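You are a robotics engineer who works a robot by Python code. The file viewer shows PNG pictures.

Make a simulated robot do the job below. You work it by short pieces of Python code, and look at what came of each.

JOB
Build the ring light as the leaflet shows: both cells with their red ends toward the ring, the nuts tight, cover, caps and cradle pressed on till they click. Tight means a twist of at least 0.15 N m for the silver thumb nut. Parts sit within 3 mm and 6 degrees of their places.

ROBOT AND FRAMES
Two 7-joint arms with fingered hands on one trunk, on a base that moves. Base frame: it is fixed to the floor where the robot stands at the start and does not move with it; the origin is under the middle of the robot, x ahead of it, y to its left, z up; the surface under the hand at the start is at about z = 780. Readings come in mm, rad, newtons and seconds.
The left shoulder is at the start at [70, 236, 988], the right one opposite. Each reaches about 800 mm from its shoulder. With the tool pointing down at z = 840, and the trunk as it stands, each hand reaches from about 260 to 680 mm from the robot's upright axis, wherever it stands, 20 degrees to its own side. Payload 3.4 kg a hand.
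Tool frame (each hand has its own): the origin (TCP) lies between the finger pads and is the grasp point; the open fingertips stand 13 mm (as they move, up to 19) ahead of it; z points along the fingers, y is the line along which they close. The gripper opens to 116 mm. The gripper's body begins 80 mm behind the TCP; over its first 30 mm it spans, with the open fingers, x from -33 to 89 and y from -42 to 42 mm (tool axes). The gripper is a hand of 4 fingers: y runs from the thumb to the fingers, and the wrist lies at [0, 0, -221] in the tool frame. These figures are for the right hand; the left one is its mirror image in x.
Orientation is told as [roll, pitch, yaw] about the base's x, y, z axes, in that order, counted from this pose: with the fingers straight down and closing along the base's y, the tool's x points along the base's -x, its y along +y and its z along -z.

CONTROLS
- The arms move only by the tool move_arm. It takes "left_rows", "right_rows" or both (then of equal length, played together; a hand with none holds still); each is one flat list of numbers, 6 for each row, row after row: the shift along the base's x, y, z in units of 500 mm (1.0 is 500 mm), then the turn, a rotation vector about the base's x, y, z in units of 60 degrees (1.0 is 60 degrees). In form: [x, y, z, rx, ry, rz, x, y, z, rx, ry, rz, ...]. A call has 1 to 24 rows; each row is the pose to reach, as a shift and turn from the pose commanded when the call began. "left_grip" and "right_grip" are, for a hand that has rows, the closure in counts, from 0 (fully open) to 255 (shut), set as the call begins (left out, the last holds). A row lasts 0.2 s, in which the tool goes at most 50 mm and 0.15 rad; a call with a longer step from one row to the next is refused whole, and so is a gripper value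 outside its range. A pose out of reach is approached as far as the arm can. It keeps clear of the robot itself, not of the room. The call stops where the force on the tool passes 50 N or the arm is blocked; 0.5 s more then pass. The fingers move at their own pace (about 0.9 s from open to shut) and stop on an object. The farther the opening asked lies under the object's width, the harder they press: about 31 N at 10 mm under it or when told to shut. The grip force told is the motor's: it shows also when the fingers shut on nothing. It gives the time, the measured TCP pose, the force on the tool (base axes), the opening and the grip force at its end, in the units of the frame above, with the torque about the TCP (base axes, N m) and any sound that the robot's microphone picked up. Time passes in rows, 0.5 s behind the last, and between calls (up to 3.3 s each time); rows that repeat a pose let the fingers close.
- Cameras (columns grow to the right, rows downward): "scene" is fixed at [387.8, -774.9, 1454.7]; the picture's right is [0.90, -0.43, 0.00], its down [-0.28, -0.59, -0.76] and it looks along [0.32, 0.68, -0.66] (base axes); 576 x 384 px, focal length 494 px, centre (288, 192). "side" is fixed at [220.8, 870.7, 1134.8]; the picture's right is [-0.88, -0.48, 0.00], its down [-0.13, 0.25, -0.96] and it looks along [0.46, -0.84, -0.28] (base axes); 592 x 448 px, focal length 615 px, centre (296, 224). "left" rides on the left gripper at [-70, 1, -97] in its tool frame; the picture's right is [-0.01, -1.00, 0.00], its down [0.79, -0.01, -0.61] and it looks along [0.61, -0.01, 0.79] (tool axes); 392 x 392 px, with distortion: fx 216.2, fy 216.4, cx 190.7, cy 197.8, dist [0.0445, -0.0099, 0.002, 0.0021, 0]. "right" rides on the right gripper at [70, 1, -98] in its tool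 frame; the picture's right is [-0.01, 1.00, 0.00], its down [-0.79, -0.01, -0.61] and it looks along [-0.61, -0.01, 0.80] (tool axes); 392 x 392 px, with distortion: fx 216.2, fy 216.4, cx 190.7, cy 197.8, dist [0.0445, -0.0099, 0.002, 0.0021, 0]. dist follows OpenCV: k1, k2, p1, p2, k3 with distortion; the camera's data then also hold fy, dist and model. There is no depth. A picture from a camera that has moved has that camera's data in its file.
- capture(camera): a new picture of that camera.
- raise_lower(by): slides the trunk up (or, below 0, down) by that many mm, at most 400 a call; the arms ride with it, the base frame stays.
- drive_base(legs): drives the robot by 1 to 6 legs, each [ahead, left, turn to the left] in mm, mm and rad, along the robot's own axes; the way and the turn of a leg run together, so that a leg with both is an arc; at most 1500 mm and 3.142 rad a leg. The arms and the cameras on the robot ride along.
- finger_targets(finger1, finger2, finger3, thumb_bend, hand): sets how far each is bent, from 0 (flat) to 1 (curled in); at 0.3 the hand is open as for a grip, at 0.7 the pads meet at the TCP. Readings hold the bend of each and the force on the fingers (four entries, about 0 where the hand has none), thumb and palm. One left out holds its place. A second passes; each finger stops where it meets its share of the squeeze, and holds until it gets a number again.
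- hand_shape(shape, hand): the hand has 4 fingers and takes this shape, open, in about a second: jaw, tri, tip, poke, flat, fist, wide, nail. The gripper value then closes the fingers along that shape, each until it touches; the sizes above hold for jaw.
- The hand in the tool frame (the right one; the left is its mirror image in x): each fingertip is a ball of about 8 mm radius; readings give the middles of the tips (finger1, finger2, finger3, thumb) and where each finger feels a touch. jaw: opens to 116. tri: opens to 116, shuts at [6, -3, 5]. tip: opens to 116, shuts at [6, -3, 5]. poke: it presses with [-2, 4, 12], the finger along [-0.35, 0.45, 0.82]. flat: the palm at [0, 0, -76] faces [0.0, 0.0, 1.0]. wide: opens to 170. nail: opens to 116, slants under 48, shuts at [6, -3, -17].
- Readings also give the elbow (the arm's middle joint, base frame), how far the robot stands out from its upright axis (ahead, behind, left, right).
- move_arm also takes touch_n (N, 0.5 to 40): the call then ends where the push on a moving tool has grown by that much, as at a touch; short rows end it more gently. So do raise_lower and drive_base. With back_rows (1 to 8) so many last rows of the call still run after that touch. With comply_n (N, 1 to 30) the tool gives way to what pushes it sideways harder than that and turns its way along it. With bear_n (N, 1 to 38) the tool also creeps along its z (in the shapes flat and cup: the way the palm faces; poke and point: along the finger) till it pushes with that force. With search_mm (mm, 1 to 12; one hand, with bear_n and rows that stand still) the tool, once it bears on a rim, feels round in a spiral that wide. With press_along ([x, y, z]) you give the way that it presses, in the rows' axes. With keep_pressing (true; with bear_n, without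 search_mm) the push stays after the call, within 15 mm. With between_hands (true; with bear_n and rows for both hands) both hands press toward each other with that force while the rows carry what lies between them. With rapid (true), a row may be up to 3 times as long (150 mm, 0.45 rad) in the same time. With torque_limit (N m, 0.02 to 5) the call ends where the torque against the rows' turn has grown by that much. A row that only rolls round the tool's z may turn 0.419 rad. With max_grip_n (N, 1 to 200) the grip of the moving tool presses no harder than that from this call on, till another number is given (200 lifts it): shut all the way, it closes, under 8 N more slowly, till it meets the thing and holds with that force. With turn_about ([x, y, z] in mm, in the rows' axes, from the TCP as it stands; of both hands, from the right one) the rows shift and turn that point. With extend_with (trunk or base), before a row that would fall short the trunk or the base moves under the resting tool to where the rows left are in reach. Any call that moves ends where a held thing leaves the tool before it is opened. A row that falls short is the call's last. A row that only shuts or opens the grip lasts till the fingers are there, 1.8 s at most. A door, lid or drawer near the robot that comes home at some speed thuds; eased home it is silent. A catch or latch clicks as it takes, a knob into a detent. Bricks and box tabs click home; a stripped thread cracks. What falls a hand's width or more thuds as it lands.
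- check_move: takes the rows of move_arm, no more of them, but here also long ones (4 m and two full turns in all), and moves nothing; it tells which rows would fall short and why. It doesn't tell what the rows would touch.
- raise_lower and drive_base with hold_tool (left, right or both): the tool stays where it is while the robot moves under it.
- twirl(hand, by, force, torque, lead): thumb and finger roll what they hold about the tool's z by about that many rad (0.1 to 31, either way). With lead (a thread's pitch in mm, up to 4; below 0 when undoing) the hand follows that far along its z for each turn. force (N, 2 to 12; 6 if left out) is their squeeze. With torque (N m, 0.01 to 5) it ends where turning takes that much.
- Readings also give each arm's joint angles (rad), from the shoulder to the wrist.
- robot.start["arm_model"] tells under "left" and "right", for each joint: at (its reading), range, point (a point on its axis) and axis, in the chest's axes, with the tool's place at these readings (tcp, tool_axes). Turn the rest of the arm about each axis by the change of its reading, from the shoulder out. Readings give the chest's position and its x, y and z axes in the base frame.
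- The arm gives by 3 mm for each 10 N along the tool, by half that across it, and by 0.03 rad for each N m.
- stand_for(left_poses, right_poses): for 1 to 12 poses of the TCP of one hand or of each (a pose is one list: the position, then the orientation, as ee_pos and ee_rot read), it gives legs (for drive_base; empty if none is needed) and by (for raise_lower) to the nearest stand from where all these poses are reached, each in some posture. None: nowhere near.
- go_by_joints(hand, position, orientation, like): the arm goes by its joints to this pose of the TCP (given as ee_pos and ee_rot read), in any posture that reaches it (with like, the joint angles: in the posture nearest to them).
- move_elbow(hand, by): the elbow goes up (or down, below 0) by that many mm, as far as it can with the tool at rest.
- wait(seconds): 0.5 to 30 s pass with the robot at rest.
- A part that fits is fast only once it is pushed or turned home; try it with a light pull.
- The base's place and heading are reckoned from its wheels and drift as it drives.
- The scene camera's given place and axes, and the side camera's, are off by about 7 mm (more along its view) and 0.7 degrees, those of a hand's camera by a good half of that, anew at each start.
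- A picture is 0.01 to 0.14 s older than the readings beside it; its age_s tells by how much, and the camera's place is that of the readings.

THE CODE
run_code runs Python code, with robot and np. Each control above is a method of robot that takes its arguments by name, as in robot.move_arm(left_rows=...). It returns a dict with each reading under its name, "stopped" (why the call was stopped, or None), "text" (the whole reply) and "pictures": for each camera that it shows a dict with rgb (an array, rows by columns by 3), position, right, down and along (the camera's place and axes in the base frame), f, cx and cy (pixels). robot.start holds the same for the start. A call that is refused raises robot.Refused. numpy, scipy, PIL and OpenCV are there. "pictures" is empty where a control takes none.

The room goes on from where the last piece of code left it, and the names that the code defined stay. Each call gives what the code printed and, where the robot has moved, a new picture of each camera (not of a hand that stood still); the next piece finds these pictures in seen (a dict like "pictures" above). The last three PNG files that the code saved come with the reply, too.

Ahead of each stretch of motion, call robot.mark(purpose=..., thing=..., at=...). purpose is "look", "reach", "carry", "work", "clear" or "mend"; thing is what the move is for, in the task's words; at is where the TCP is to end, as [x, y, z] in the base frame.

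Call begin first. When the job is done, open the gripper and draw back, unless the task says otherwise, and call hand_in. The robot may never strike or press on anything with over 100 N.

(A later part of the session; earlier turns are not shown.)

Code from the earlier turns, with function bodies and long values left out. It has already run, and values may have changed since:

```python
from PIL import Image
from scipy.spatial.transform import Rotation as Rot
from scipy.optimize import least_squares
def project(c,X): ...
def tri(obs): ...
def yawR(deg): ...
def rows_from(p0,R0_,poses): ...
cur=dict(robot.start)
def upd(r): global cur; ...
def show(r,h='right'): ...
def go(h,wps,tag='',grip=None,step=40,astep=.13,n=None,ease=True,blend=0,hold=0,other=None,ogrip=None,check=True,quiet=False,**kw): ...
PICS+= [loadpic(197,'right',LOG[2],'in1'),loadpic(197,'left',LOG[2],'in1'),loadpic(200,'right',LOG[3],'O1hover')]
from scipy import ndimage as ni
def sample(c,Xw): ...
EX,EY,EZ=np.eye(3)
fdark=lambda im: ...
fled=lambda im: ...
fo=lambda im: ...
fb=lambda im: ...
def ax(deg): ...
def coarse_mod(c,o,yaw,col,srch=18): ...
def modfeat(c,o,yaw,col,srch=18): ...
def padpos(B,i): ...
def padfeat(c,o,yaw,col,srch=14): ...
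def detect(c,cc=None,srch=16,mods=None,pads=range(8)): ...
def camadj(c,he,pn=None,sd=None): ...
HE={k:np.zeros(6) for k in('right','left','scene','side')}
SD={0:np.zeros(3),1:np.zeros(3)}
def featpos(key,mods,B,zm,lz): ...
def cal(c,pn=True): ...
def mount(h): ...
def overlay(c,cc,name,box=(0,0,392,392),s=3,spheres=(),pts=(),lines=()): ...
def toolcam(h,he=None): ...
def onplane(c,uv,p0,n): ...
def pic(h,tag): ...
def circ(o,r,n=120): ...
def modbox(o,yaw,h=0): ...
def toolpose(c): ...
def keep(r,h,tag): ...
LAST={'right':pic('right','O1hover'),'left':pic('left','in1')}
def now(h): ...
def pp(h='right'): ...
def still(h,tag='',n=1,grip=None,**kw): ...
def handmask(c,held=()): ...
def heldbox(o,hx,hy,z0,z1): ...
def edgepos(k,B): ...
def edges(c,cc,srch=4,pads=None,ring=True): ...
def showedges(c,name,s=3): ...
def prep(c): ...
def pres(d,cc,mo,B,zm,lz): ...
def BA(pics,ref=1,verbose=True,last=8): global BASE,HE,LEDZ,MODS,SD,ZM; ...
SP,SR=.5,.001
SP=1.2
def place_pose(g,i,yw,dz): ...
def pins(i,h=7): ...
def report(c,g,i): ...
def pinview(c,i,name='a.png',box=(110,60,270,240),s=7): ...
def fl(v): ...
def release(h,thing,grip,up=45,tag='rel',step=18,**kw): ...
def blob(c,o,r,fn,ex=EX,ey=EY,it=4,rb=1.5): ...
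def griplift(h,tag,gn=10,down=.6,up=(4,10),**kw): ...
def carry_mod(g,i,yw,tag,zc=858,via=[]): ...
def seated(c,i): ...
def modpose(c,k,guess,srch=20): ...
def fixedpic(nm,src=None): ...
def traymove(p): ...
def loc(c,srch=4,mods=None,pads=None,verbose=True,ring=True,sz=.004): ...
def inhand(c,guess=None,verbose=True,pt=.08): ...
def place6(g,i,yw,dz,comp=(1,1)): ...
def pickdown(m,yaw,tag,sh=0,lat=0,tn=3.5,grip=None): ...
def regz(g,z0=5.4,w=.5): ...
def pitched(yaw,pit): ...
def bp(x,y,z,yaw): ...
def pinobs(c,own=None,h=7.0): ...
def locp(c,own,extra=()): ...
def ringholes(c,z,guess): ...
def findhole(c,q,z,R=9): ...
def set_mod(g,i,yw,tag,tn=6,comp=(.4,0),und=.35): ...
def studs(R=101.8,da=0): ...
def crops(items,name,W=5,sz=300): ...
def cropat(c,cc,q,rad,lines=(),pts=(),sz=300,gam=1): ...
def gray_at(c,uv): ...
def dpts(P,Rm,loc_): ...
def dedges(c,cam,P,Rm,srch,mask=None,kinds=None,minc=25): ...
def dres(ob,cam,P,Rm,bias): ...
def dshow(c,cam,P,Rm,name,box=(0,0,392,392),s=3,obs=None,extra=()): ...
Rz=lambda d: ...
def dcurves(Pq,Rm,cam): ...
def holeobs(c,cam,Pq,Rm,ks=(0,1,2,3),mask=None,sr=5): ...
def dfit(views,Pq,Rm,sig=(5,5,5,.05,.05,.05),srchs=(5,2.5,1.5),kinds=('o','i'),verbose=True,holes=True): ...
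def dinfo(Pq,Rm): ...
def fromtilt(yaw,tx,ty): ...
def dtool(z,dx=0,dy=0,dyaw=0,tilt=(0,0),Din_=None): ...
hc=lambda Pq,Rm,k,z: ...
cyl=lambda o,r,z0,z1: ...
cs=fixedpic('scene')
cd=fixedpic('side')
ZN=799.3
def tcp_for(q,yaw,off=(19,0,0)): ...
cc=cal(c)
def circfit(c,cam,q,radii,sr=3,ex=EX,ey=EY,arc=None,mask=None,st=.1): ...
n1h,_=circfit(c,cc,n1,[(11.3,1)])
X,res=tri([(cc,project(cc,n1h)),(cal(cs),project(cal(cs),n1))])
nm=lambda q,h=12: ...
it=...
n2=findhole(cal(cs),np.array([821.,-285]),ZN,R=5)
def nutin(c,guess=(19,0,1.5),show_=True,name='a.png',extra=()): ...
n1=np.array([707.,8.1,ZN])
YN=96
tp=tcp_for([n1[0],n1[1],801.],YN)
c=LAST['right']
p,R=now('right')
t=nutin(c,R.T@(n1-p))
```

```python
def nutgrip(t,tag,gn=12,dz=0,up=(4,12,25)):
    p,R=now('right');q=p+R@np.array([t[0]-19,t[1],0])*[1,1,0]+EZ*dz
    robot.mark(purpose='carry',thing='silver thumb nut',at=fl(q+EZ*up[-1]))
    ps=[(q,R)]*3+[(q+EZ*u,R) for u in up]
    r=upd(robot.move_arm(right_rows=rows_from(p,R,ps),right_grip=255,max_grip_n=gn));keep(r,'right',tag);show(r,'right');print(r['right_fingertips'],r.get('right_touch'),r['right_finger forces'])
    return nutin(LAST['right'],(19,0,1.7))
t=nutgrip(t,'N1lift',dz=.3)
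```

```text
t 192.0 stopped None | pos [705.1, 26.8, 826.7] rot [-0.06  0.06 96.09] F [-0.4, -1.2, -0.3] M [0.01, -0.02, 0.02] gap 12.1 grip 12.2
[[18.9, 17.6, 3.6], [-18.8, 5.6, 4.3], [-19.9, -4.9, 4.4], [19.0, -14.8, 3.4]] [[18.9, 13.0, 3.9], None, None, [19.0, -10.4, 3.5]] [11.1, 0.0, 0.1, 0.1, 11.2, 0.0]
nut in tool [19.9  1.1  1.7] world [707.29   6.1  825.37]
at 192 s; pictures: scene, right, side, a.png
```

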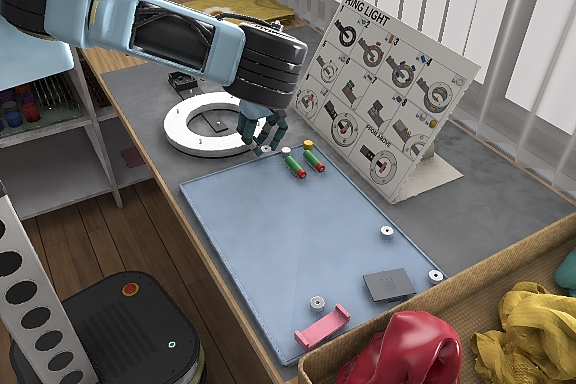

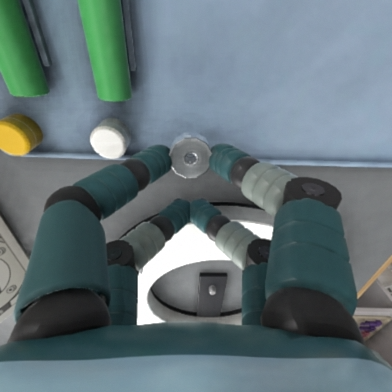

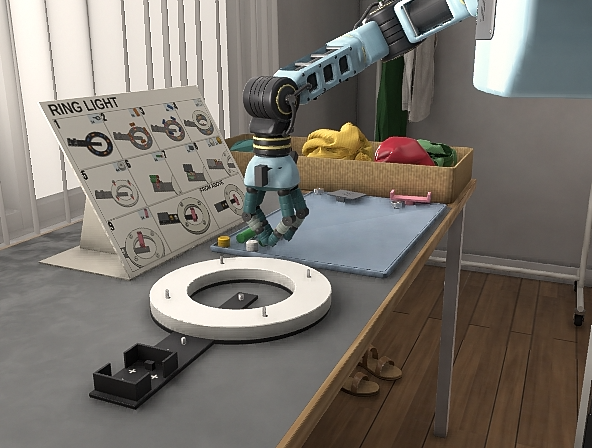

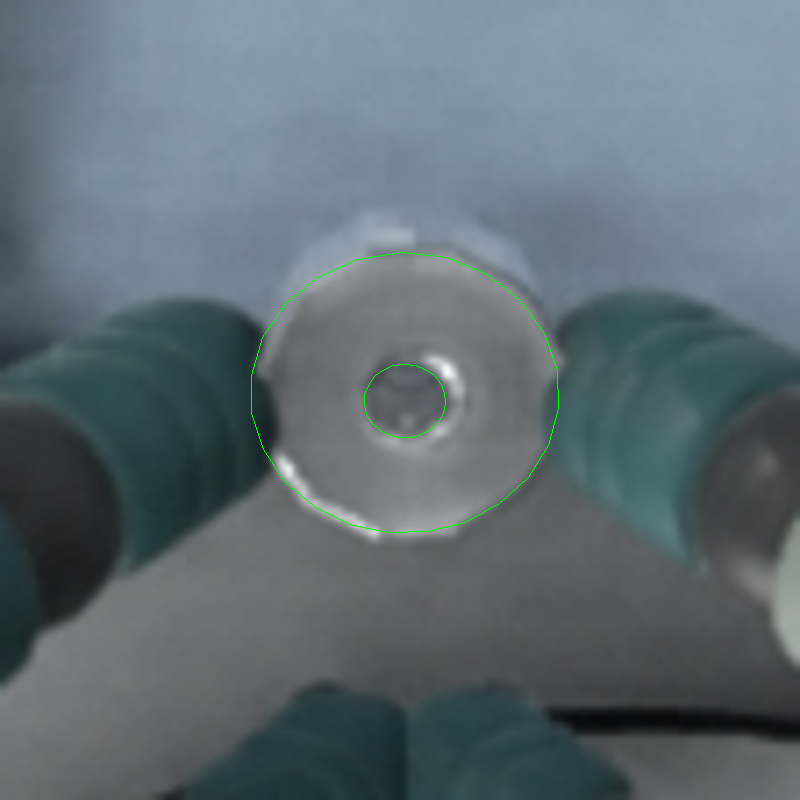

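```python
ST_=studs(101.9);ST_=[q+[-.5,0,0] for q in ST_]
def npath(q0,q1,y0,y1,off,n,lift=0):
    out=[]
    for u in np.arange(1,n+1)/n:
        s=u*u*(3-2*u)*.5+u*.5;q=np.array(q0)*(1-s)+np.array(q1)*s
        zs=1-(1-s)**3 if q1[2]>q0[2] else s**3
        q[2]=q0[2]*(1-zs)+q1[2]*zs+lift*np.sin(np.pi*s);y=y0+(y1-y0)*s;out.append((tcp_for(q,y,off),yawR(y)))
    return out
def yawof(R): return np.degrees(np.arctan2(-R[1,0],-R[0,0]))
def run(ps,tag,h='right',check=True,grip=None,quiet=False,**kw):
    p,R=now(h);a={h+'_rows':rows_from(p,R,ps)}
    if check:
        tx=robot.check_move(**a)['text']
        if not tx.startswith('every'):print('NOT MOVED',tx);return None
    if grip is not None:a[h+'_grip']=int(grip)
    r=upd(robot.move_arm(**a,**kw));keep(r,h,tag)
    if not quiet:
        show(r,h);ex_={k:v for k,v in r.items() if k not in robot.start}
        if ex_:print(ex_)
    return r
NT=np.array([20.,1.3,0]);p,R=now('right');y0=yawof(R);print(y0)
q1=np.r_[ST_[2][:2],858.]
ps=npath(p+R@NT,q1,y0,y0+84,NT,6)
ps=npath(p+R@NT,q1,y0,315,NT,16)
print(np.array(rows_from(p,R,ps)).reshape(-1,6)[-6:])
print(robot.check_move(right_rows=rows_from(p,R,ps))['text'])
```

```text
96.12463545924957
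[[ 0.04  0.1   0.06  0.    0.    2.65]
 [ 0.05  0.11  0.06  0.    0.    2.91]
 [ 0.07  0.13  0.06 -0.   -0.   -2.86]
 [ 0.08  0.14  0.06 -0.   -0.   -2.66]
 [ 0.09  0.16  0.06  0.   -0.   -2.49]
 [ 0.09  0.17  0.06  0.   -0.   -2.35]]
right hand would fall short: row 13, 14, 15, 16 (row 13: joint 5, 7 at its end (1 is at the shoulder); short by 2.0 mm and 0.576 rad; another posture of the arm reaches the last pose; with extend_with the robot looks for a place from which the rows are in reach)
right fingertips at the last pose, as now bent (base frame): [[751.0, 139.0, 854.0], [770.0, 103.0, 854.0], [763.0, 96.0, 854.0], [728.0, 115.0, 854.0]]
at 192 s; pictures: scene, side
```

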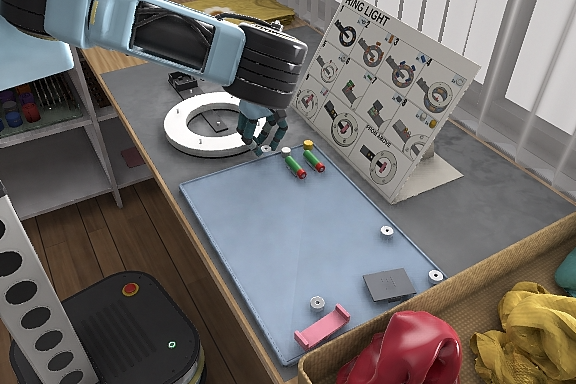

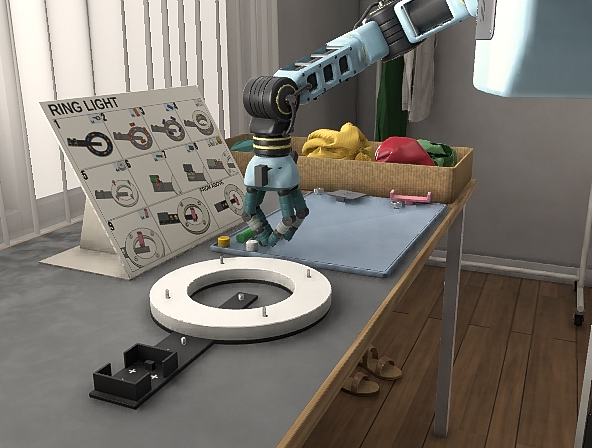

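```python
def rows_from(p0,R0_,poses):
    rows=[];prev=np.zeros(3)
    for p,R in poses:
        v=Rot.from_matrix(R@R0_.T).as_rotvec();a=np.linalg.norm(v)
        if np.linalg.norm(prev)>2.4:
            # beyond half a turn: turn about the axis used so far
            n=v/a if a>1e-9 else prev/np.linalg.norm(prev)
            v=min([n*(a+2*np.pi*k) for k in(-1,0,1)],key=lambda w:np.linalg.norm(w-prev))
        prev=v;rows+=list((np.array(p)-p0)/500)+list(v/np.radians(60))
    return [float(v) for v in rows]
print(np.array(rows_from(p,R,ps)).reshape(-1,6)[-6:])
robot.mark(purpose='carry',thing='silver thumb nut',at=fl(ps[-1][0]))
r=run(ps+[ps[-1]],'N1over',rapid=True)
if r:
    pp();c=LAST['right'];cc=cal(c);t=nutin(c,(20,1.3,1.0),extra=[circ(ST_[2]+EZ*30.3,1.7,20),circ(ST_[2]+EZ*17,3.3,20)])
```

```text
[[ 0.04  0.1   0.06  0.    0.    2.65]
 [ 0.05  0.11  0.06  0.    0.    2.91]
 [ 0.07  0.13  0.06  0.    0.    3.14]
 [ 0.08  0.14  0.06  0.    0.    3.34]
 [ 0.09  0.16  0.06 -0.    0.    3.51]
 [ 0.09  0.17  0.06 -0.    0.    3.65]]
t 196.1 stopped None | pos [753.0, 112.3, 859.1] rot [ -0.06   0.17 -45.26] F [0.8, 1.1, -0.6] M [-0.01, -0.01, 0.0] gap 10.7 grip 4.8
{'right_touch': [[19.4, 13.0, 3.9], None, None, [19.6, -9.8, 4.5]], "right joints allow a turn about the tool's z of": [5.76, -0.349]}
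est [754.34 112.79 857.21] [ -0.05   0.24 -45.12]
nut in tool [20.9  1.1  1. ] world [740.37 128.38 856.3 ]
at 196 s; pictures: scene, right, side, a.png
```

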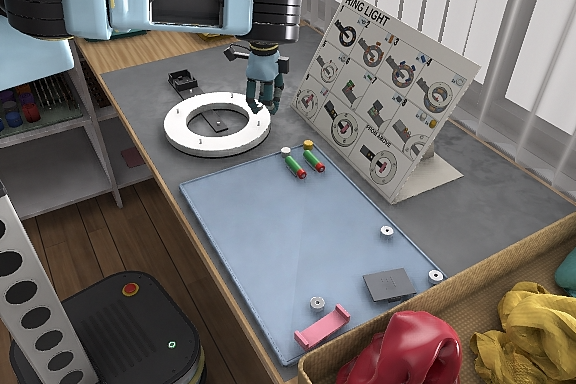

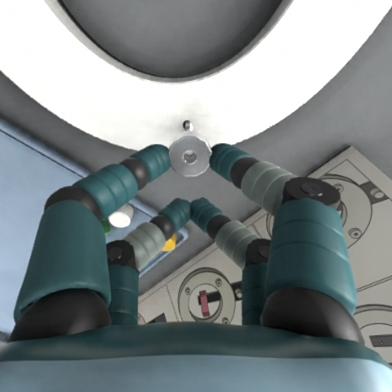

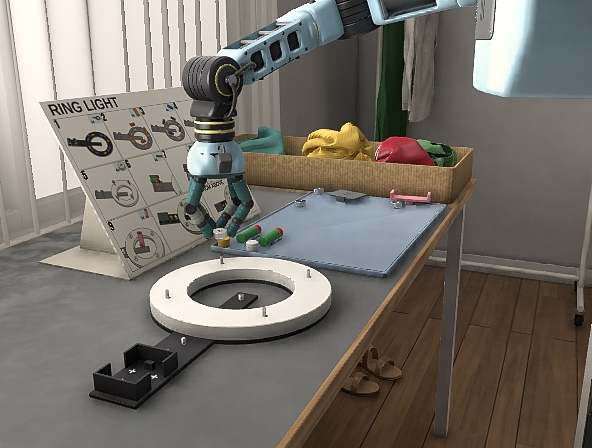

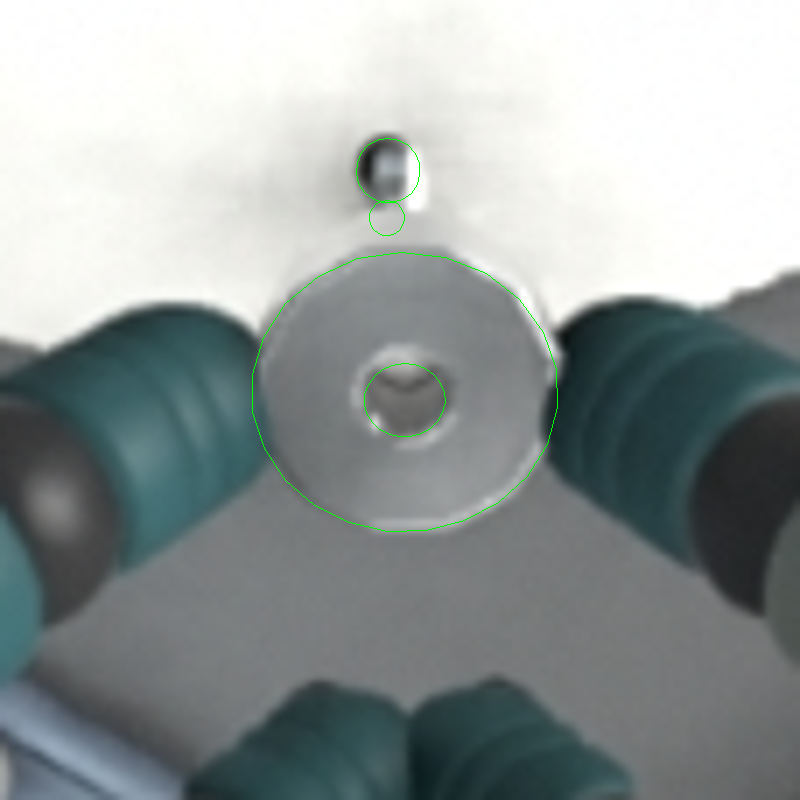

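```python
print(cur['right_fingertips'],cur['right_finger forces'],cur['right_bend'])
it=[]
for tg in('N1down','N1lift','N1over'):
    c2=[x for x in PICS if x['tag']==tg][0];im=Image.fromarray(c2['rgb']).crop((160,122,220,182)).resize((720,720),Image.LANCZOS)
    a_=np.array(im).astype(float);lo,hi=(70,200) if tg!='N1over' else(70,255);it.append((Image.fromarray(np.clip((a_-lo)/(hi-lo)*255,0,255).astype(np.uint8)),tg))
cd=fixedpic('side');cs=fixedpic('scene');qn=np.array([740.4,128.4,851])
it+=[(cropat(cd,cal(cd),qn,28,sz=720),'side'),(cropat(cs,cal(cs),qn,28,sz=720),'scene')]
crops(it,'a.png',3,600)
```

```text
[[19.0, 18.6, 4.6], [-18.7, 6.7, 4.4], [-18.1, -4.9, 5.3], [18.4, -16.3, 3.8]] [4.9, 0.0, 0.0, 0.1, 4.8, 0.1] [0.63, 0.7, 0.71, 0.64]
at 196 s; pictures: a.png
```

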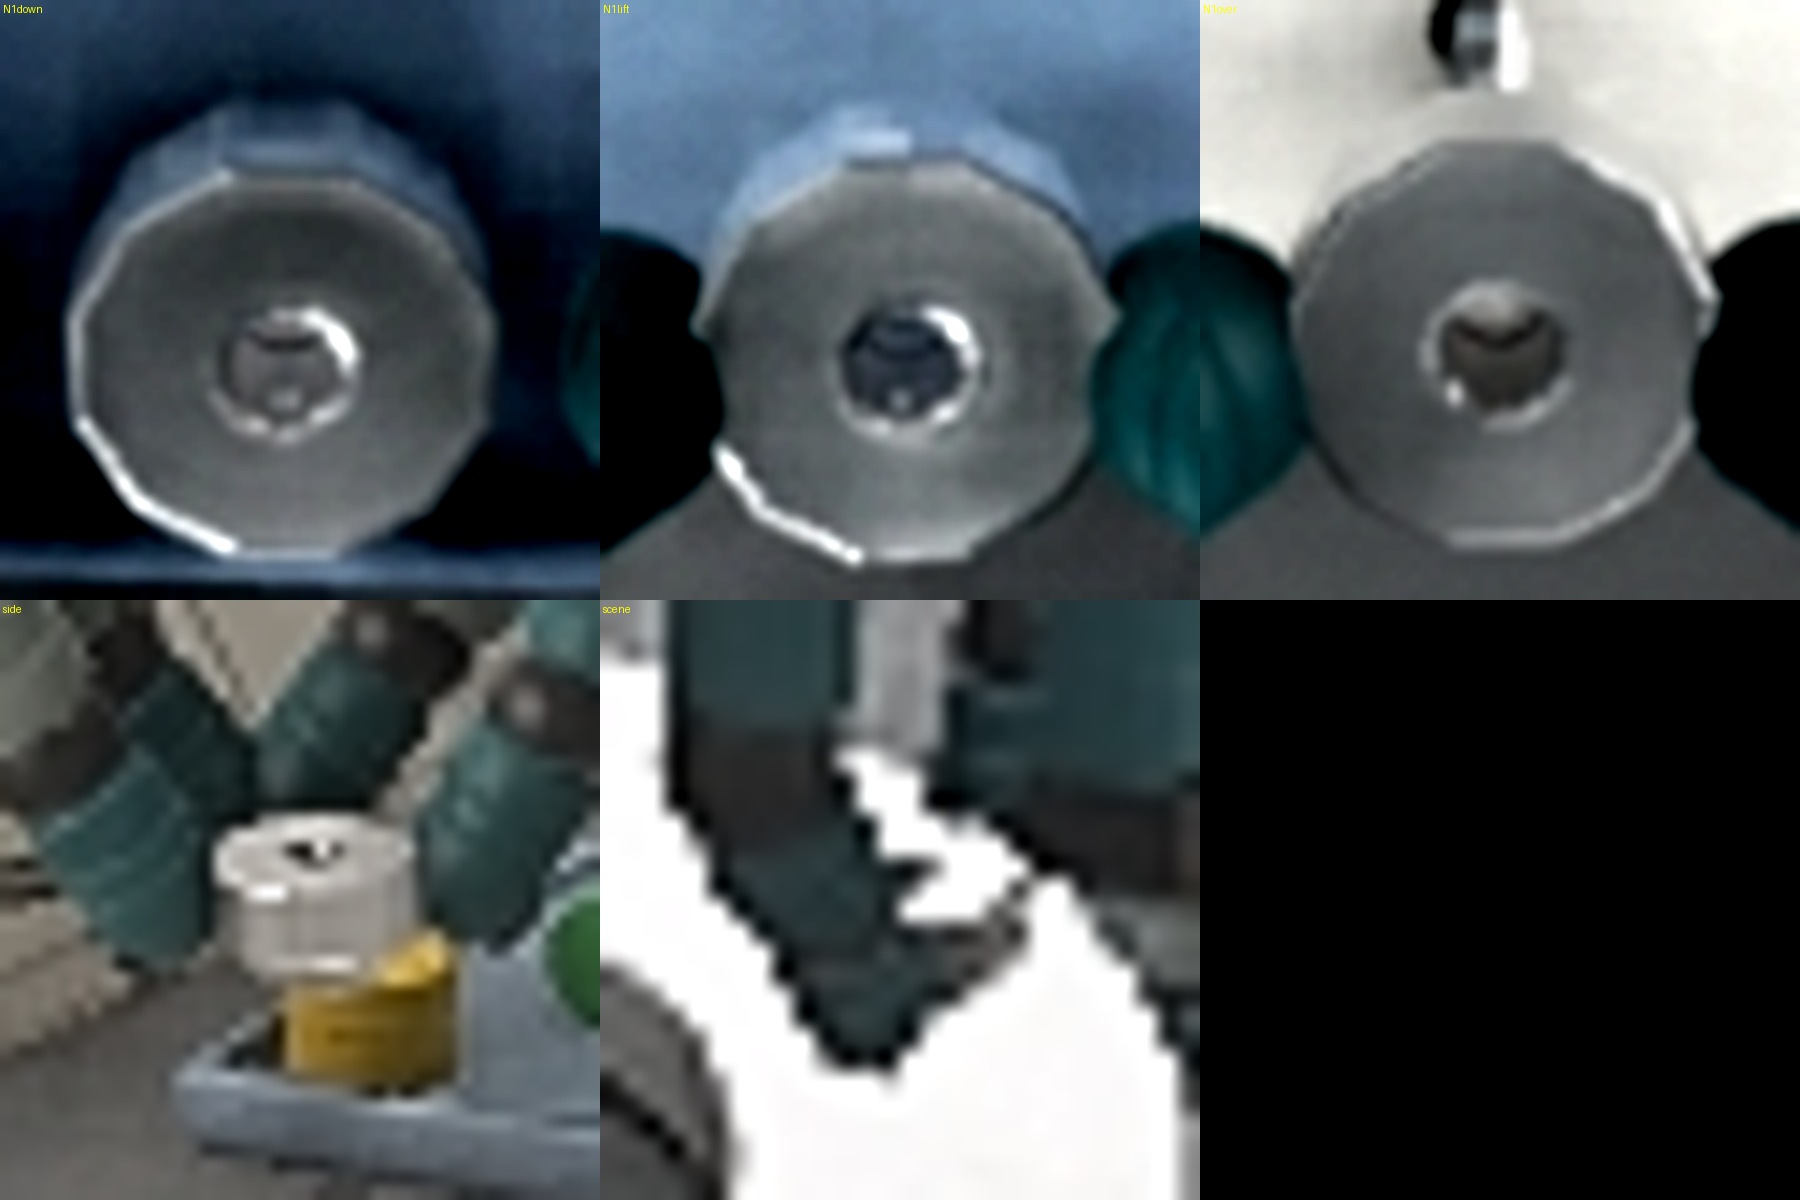

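```python
RING=dict(P=np.array([662.4,192.5,802.3]),R=Rz(49.5))
def locr(c,extra=(),verbose=True,held=None,srchs=(4,1.5),sp=None):
    """refine the picture's pose from the diffuser's edges (and from extra point matches)"""
    c['pn']=np.zeros(6);M=handmask(c,c.get('held',()) if held is None else held);x=np.zeros(7)
    for sr in srchs:
        ob=dedges(c,cal(c),RING['P'],RING['R'],sr,M,('o','i'))
        if len(ob)<8:print('few edges',len(ob));return
        def f(x):
            cc=camadj(c,HE[c['hand']],x[:6],SD[c['stand']])
            return np.r_[dres(ob,cc,RING['P'],RING['R'],x[6])/.5,np.concatenate([np.zeros(0)]+[(project(cc,q)-u)/.25 for q,u in extra]),x[:6]/np.array([sp or SP]*3+[SR]*3),(x[6]-.05)/.2]
        s=least_squares(f,x,loss='soft_l1',x_scale=[1,1,1,.002,.002,.002,.3]);x=s.x;c['pn']=x[:6].copy()
    if verbose:print(c['tag'],len(ob),'rms %.2f'%dres(ob,cal(c),RING['P'],RING['R'],x[6]).std(),x[:6]*[1,1,1,57.3,57.3,57.3],'bias %.2f'%x[6])
def nutbox(t=(20,1,0),r=13):return np.vstack([circ([t[0],t[1],t[2]],r,16),circ([t[0],t[1],t[2]+12],r,16)])
byt=lambda tg:[x for x in PICS if x['tag']==tg][-1]
print(SP,SR)
c=LAST['right'];c['held']=[nutbox()]
for tg in('Drel','N1pre','N1over'):locr(byt(tg))
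c2=byt('Drel');o,s=circfit(c2,cal(c2),ST_[2]+EZ*30,[(2.3,1)],sr=2);print(o,ST_[2])
sm=lambda q:[circ(np.r_[q[:2],815.2],1.7,20),circ(np.r_[q[:2],814],2.5,20),circ(np.r_[q[:2],802.3],2.5,20)]
it=[]
for tg in('Drel','N1over','Dset','N1pre'):
    c2=byt(tg)
    if tg=='Dset':locr(c2)
    it.append((cropat(c2,cal(c2),ST_[2]+EZ*23,9,sm(ST_[2]),sz=500),tg));it.append((cropat(c2,cal(c2),ST_[2]+EZ*23,9,[],sz=500,gam=1.5),tg))
crops(it,'a.png',4,450)
```

```text
1.2 0.001
Drel 89 rms 0.18 [-0.    0.85 -0.47 -0.01  0.   -0.  ] bias 0.06
N1pre 43 rms 0.10 [ 0.78 -0.24 -0.51 -0.01 -0.   -0.01] bias 0.11
N1over 33 rms 0.13 [ 0.46 -0.51 -0.19 -0.   -0.    0.  ] bias 0.04
[741.02 124.19 814.89] [740.12 126.19 784.89]
Dset 53 rms 0.24 [-1.29  0.94  0.23 -0.07 -0.01 -0.  ] bias -0.19
at 196 s; pictures: a.png
```

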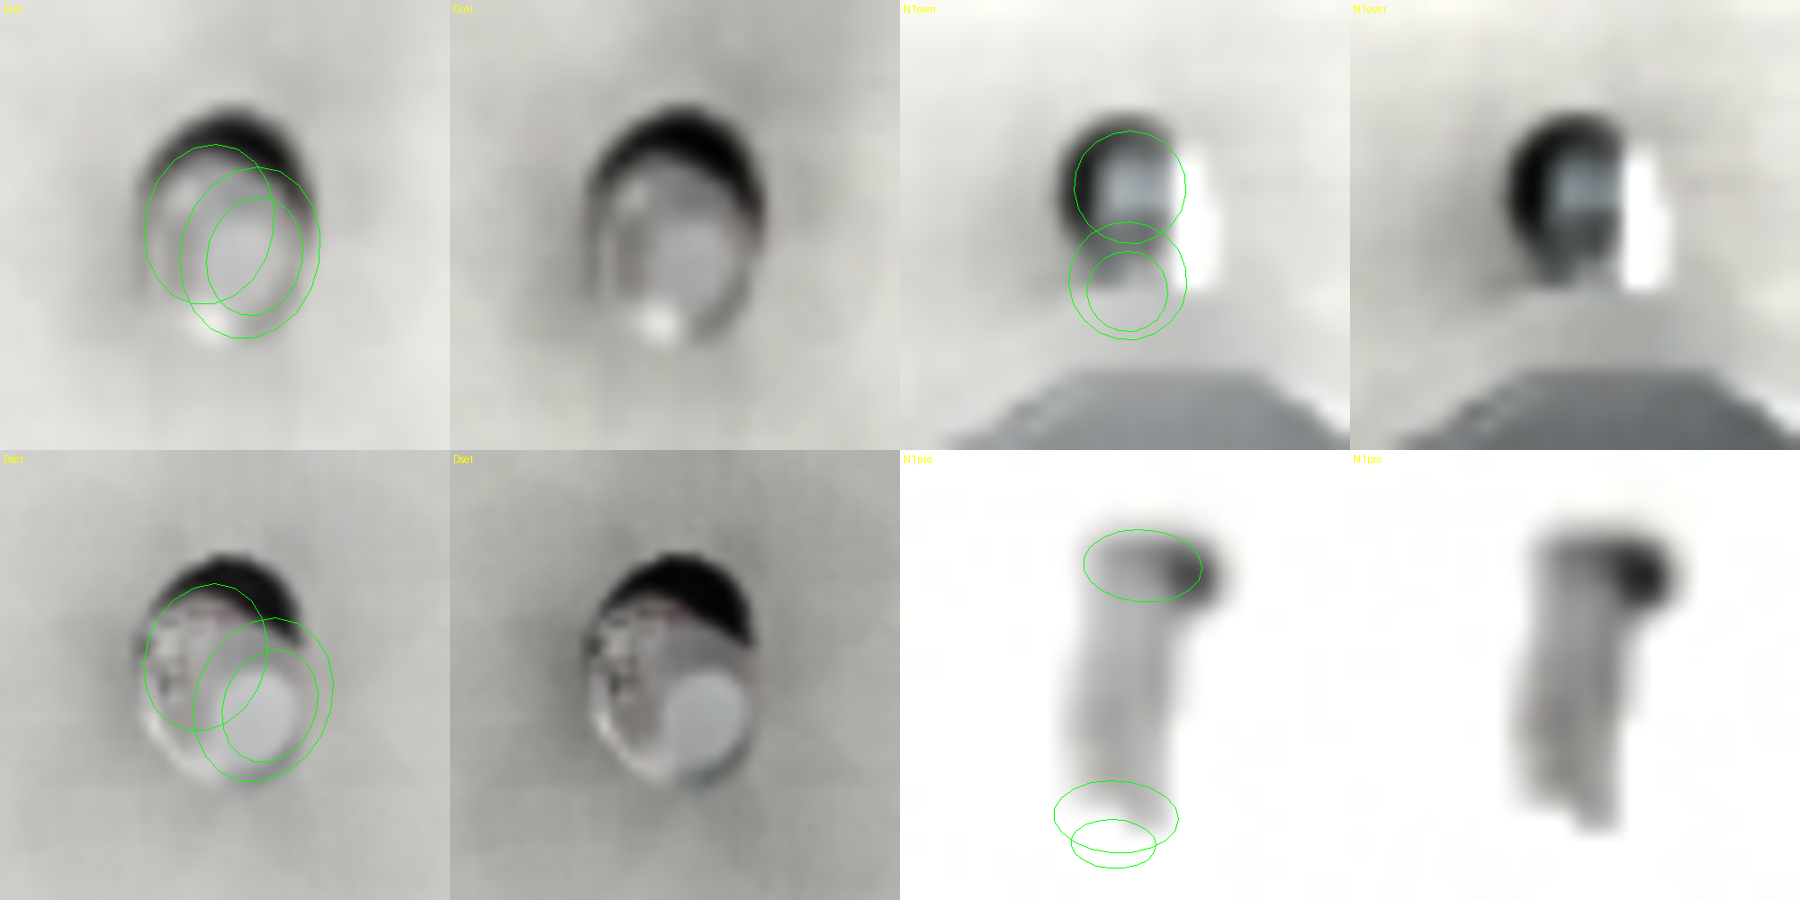

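```python
S=np.array([741.0,126.4,0]);NB=np.array([19.85,1.2,0]);p,R=now('right');pp();y0=yawof(R)%360;print(y0,(p+R@NB)[:2]-S[:2])
tp=tcp_for(S+EZ*828,y0,NB);Rt=yawR(y0)
robot.mark(purpose='carry',thing='silver thumb nut',at=fl(tp))
ps=[(tp+EZ*z,Rt) for z in(22,16,11,7,4,2,0,-2,-4,-6,-8,-10,-12)]
r=run(ps,'N1on',touch_n=3)
c=LAST['right'];c['held']=[nutbox()];locr(c);pp();t=nutin(c,(20.5,1.2,1.0),extra=sm(S));print(cur['right_fingertips'],cur['right_finger forces'])
cd=fixedpic('side');cropat(cd,cal(cd),S+EZ*815,30,sm(S),sz=720).save('b.png')
```

```text
est [754.8  112.28 857.02] [ -0.05   0.24 -45.12]
314.8826281416289 [0.65 0.79]
t 199.6 stopped stopped in row 13 (right hand): the force on the tool changed by as much as was asked; the commanded pose now lies on the row's line, as far along as the tool got | pos [752.3, 112.3, 818.0] rot [  0.06   0.23 -45.44] F [1.6, -2.3, -0.2] M [-0.02, 0.0, -0.02] gap 10.9 grip 8.6
{'right_touch': [[18.7, 13.3, 4.6], None, None, [19.0, -9.6, 4.2]], "right joints allow a turn about the tool's z of": [5.76, -0.349], 'stopped in row 13 (right hand)': "the force on the tool changed by as much as was asked; the commanded pose now lies on the row's line, as far along as the tool got"}
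N1on 17 rms 0.18 [ 0.94  0.54 -0.19  0.   -0.01 -0.  ] bias 0.05
est [754.1  111.23 818.74] [ -0.06   0.23 -45.22]
nut in tool [19.9  1.3  1. ] world [741.   126.27 817.81]
[[18.7, 18.5, 3.8], [-18.7, 6.7, 4.4], [-18.5, -3.9, 3.7], [19.2, -14.9, 3.5]] [8.1, 0.0, 0.0, 0.1, 7.5, 0.0]
at 200 s; pictures: scene, right, side, a.png, b.png
```

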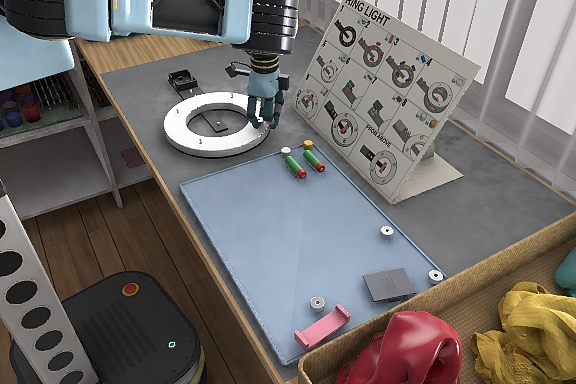

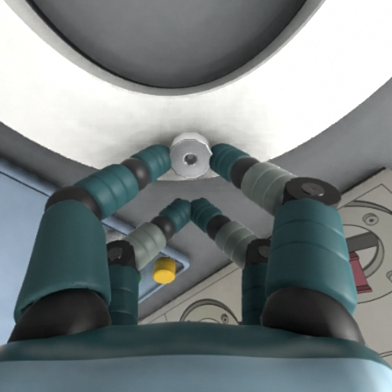

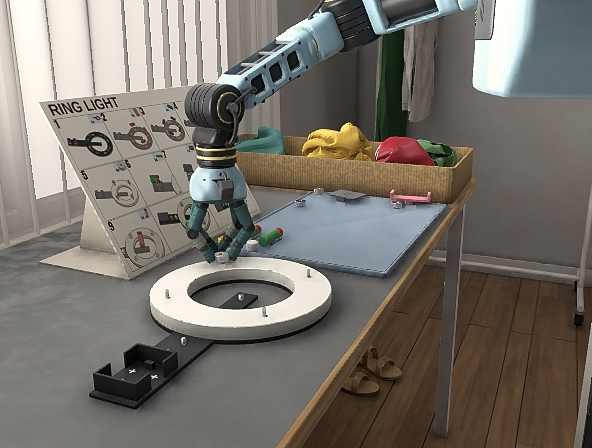

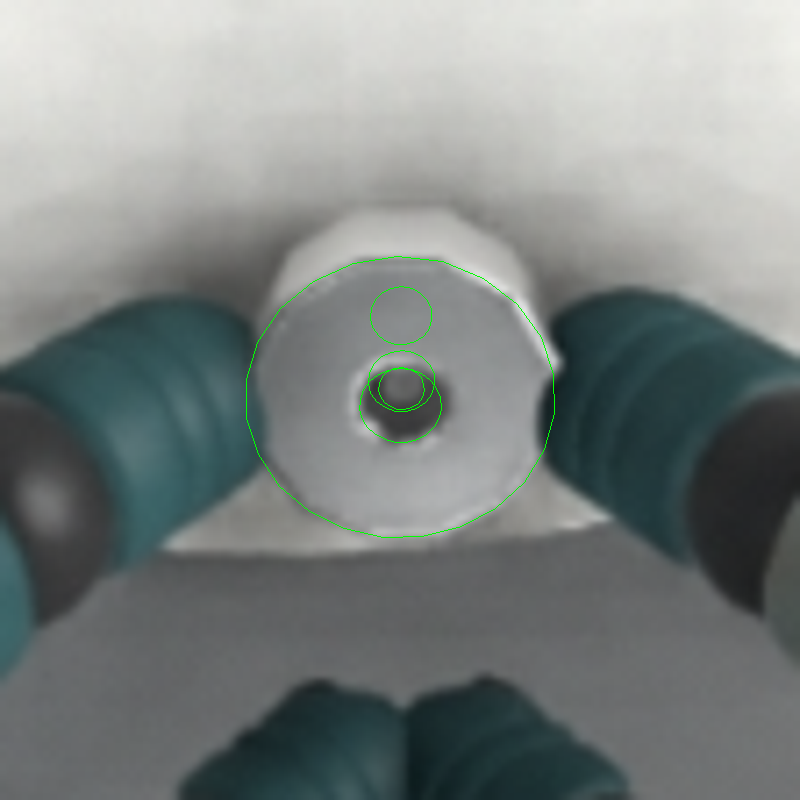

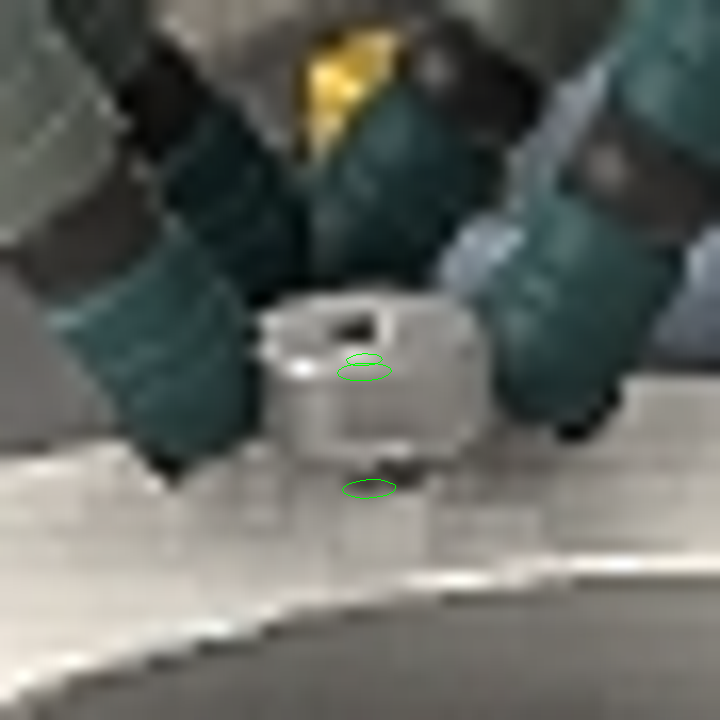

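```python
p,R=now('right');NB=np.array([19.7,1.5,0]);ta=R@NB
robot.mark(purpose='work',thing='silver thumb nut',at=fl(tcp_for(S+EZ*817,-5,NB)))
n=24;tot=np.radians(318);v=np.ones(n);v[0]=.5;v[-1]=.5;an=-np.cumsum(v)/v.sum()*tot
rows=[]
for a_ in an: rows+=[.25/500,-.35/500,0,0,0,a_/np.radians(60)]
try:
    r=upd(robot.move_arm(right_rows=[float(x) for x in rows],turn_about=fl(ta),bear_n=2.5,torque_limit=.15))
    keep(r,'right','N1t1');show(r,'right');print(r['text'])
except robot.Refused as e: print('refused',e)
```

```text
refused row 2 steps farther than a row can; nothing moved
at 200 s; pictures: scene, side
```

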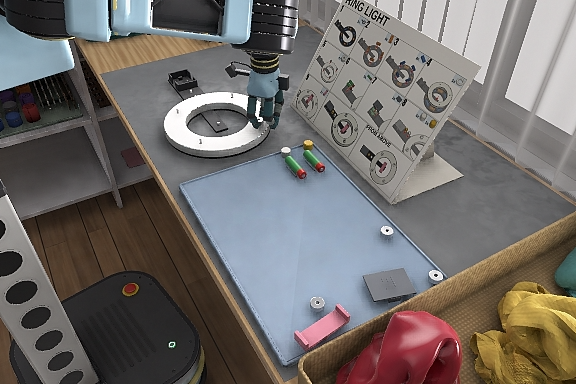

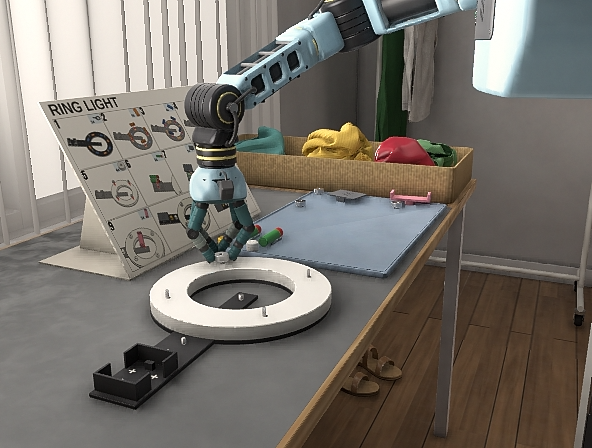

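```python
def turn(deg,NB_,tag,sh=(0,0,0),rate=.148,**kw):
    p,R=now('right');ta=R@NB_;tot=np.radians(deg);n=int(np.ceil(abs(tot)/rate));rows=[]
    for u in np.arange(1,n+1)/n: rows+=[sh[0]/500,sh[1]/500,sh[2]*u/500,0,0,tot*u/np.radians(60)]
    r=upd(robot.move_arm(right_rows=[float(x) for x in rows],turn_about=[float(x) for x in ta],**kw));c=keep(r,'right',tag);show(r,'right')
    print({k:v for k,v in r.items() if k not in robot.start},r['right_finger forces'])
    c['held']=[nutbox()];locr(c);pp();return r
r=turn(-200,NB,'N1t1',sh=(.25,-.35,0),bear_n=2.5,torque_limit=.15)
c=LAST['right'];t=nutin(c,(20,1.2,1.0),extra=sm(S))
cd=fixedpic('side');cropat(cd,cal(cd),S+EZ*815,30,sm(S),sz=720).save('b.png')
```

```text
t 205.0 stopped None | pos [733.1, 145.9, 819.2] rot [ -0.23  -0.06 114.94] F [-0.8, 0.0, 2.0] M [-0.06, -0.02, 0.03] gap 11.3 grip 12.2
{'right_touch': [[18.7, 12.2, 3.8], None, None, [18.4, -10.4, 4.0]], "right joints allow a turn about the tool's z of": [2.618, -3.84]} [11.4, 0.0, 0.0, 0.0, 11.9, 0.1]
N1t1 41 rms 0.22 [-1.09  0.21 -0.51 -0.03 -0.    0.  ] bias -0.06
est [733.08 145.51 816.89] [ -0.23  -0.   115.  ]
nut in tool [19.3  1.2  1. ] world [740.16 127.51 815.88]
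at 205 s; pictures: scene, right, side, a.png, b.png
```

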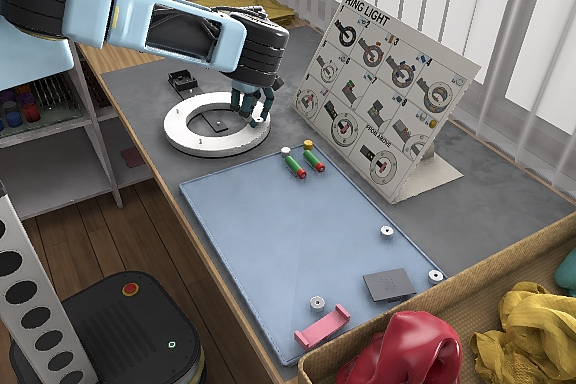

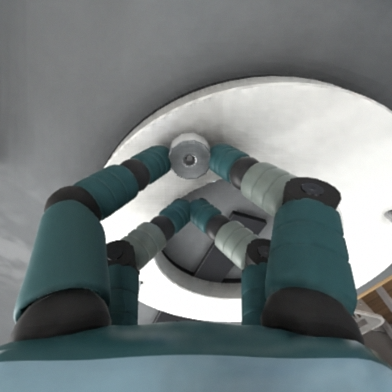

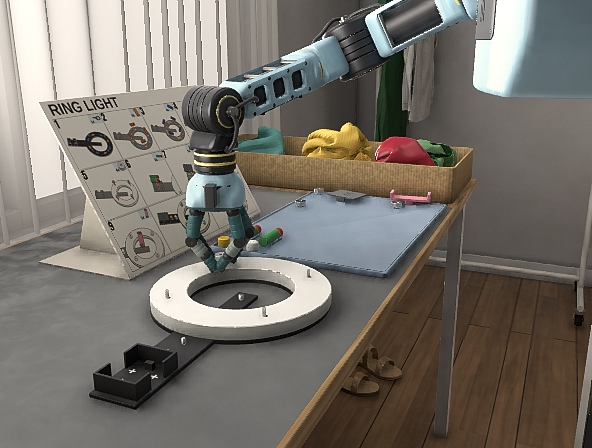

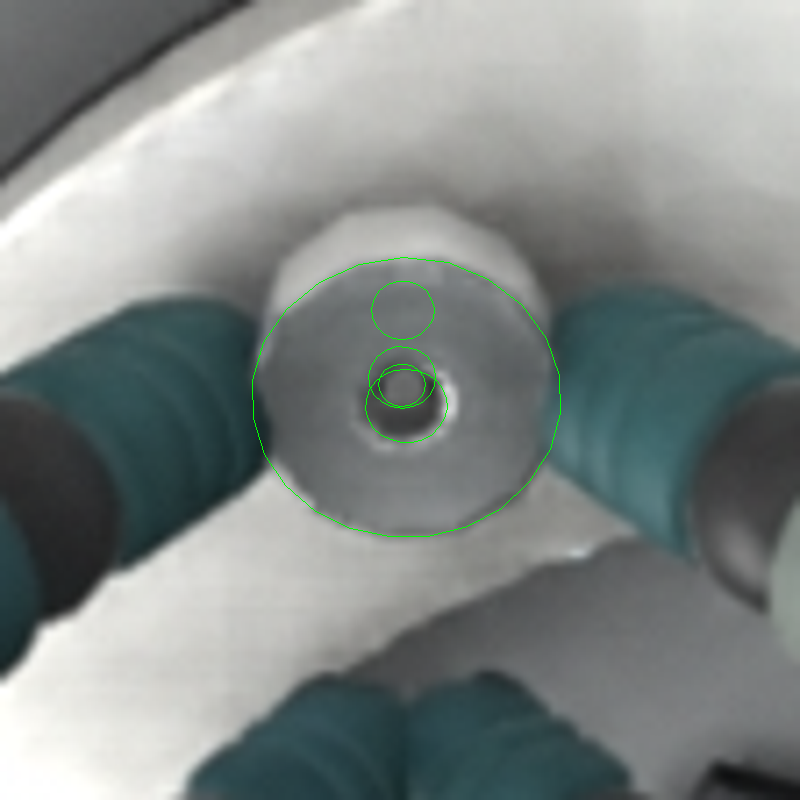

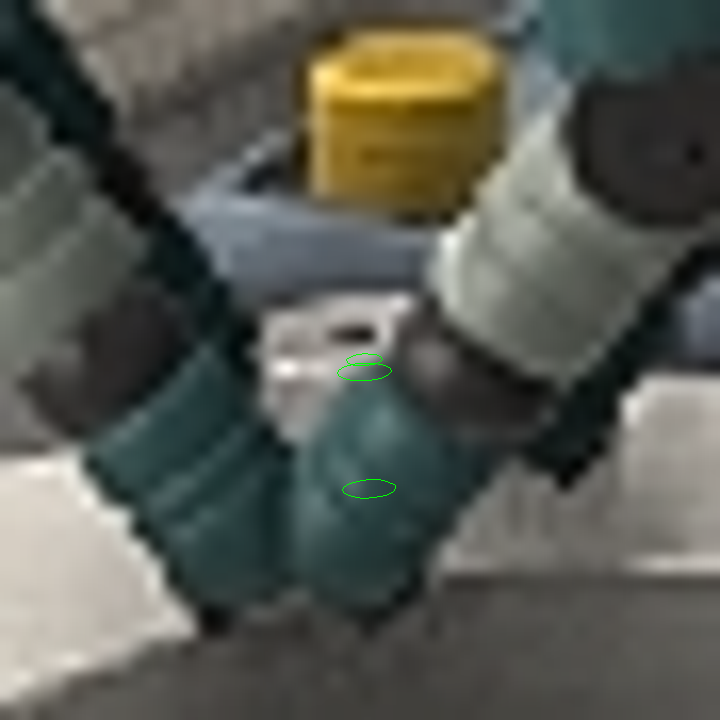

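```python
cd0=cd;SIDE=[cd]
NB=np.array([19.5,1.2,0])
r=turn(-135,NB,'N1t2',sh=(0,0,-.3),rate=.27,rapid=True,torque_limit=.15)
c=LAST['right'];t=nutin(c,(20,1.2,1.0),extra=sm(S))
cd=fixedpic('side');SIDE.append(cd);cropat(cd,cal(cd),S+EZ*815,30,sm(S),sz=720).save('b.png')
```

```text
t 207.5 stopped None | pos [756.9, 119.0, 818.4] rot [ -0.11   0.06 -19.82] F [0.6, -0.3, 0.7] M [-0.01, 0.03, 0.0] gap 11.1 grip 12.1
{'right_touch': [[18.0, 12.6, 3.4], None, None, [17.0, -10.0, 3.8]], "right joints allow a turn about the tool's z of": [0.0, -6.109]} [11.2, 0.1, 0.1, 0.0, 11.5, 0.0]
N1t2 17 rms 0.15 [ 0.11 -0.98 -0.05 -0.01  0.    0.  ] bias 0.05
est [759.64 119.01 816.86] [ -0.07   0.07 -19.8 ]
nut in tool [19.5  0.8  1. ] world [741.56 126.36 815.89]
at 207 s; pictures: scene, right, side, a.png, b.png
```

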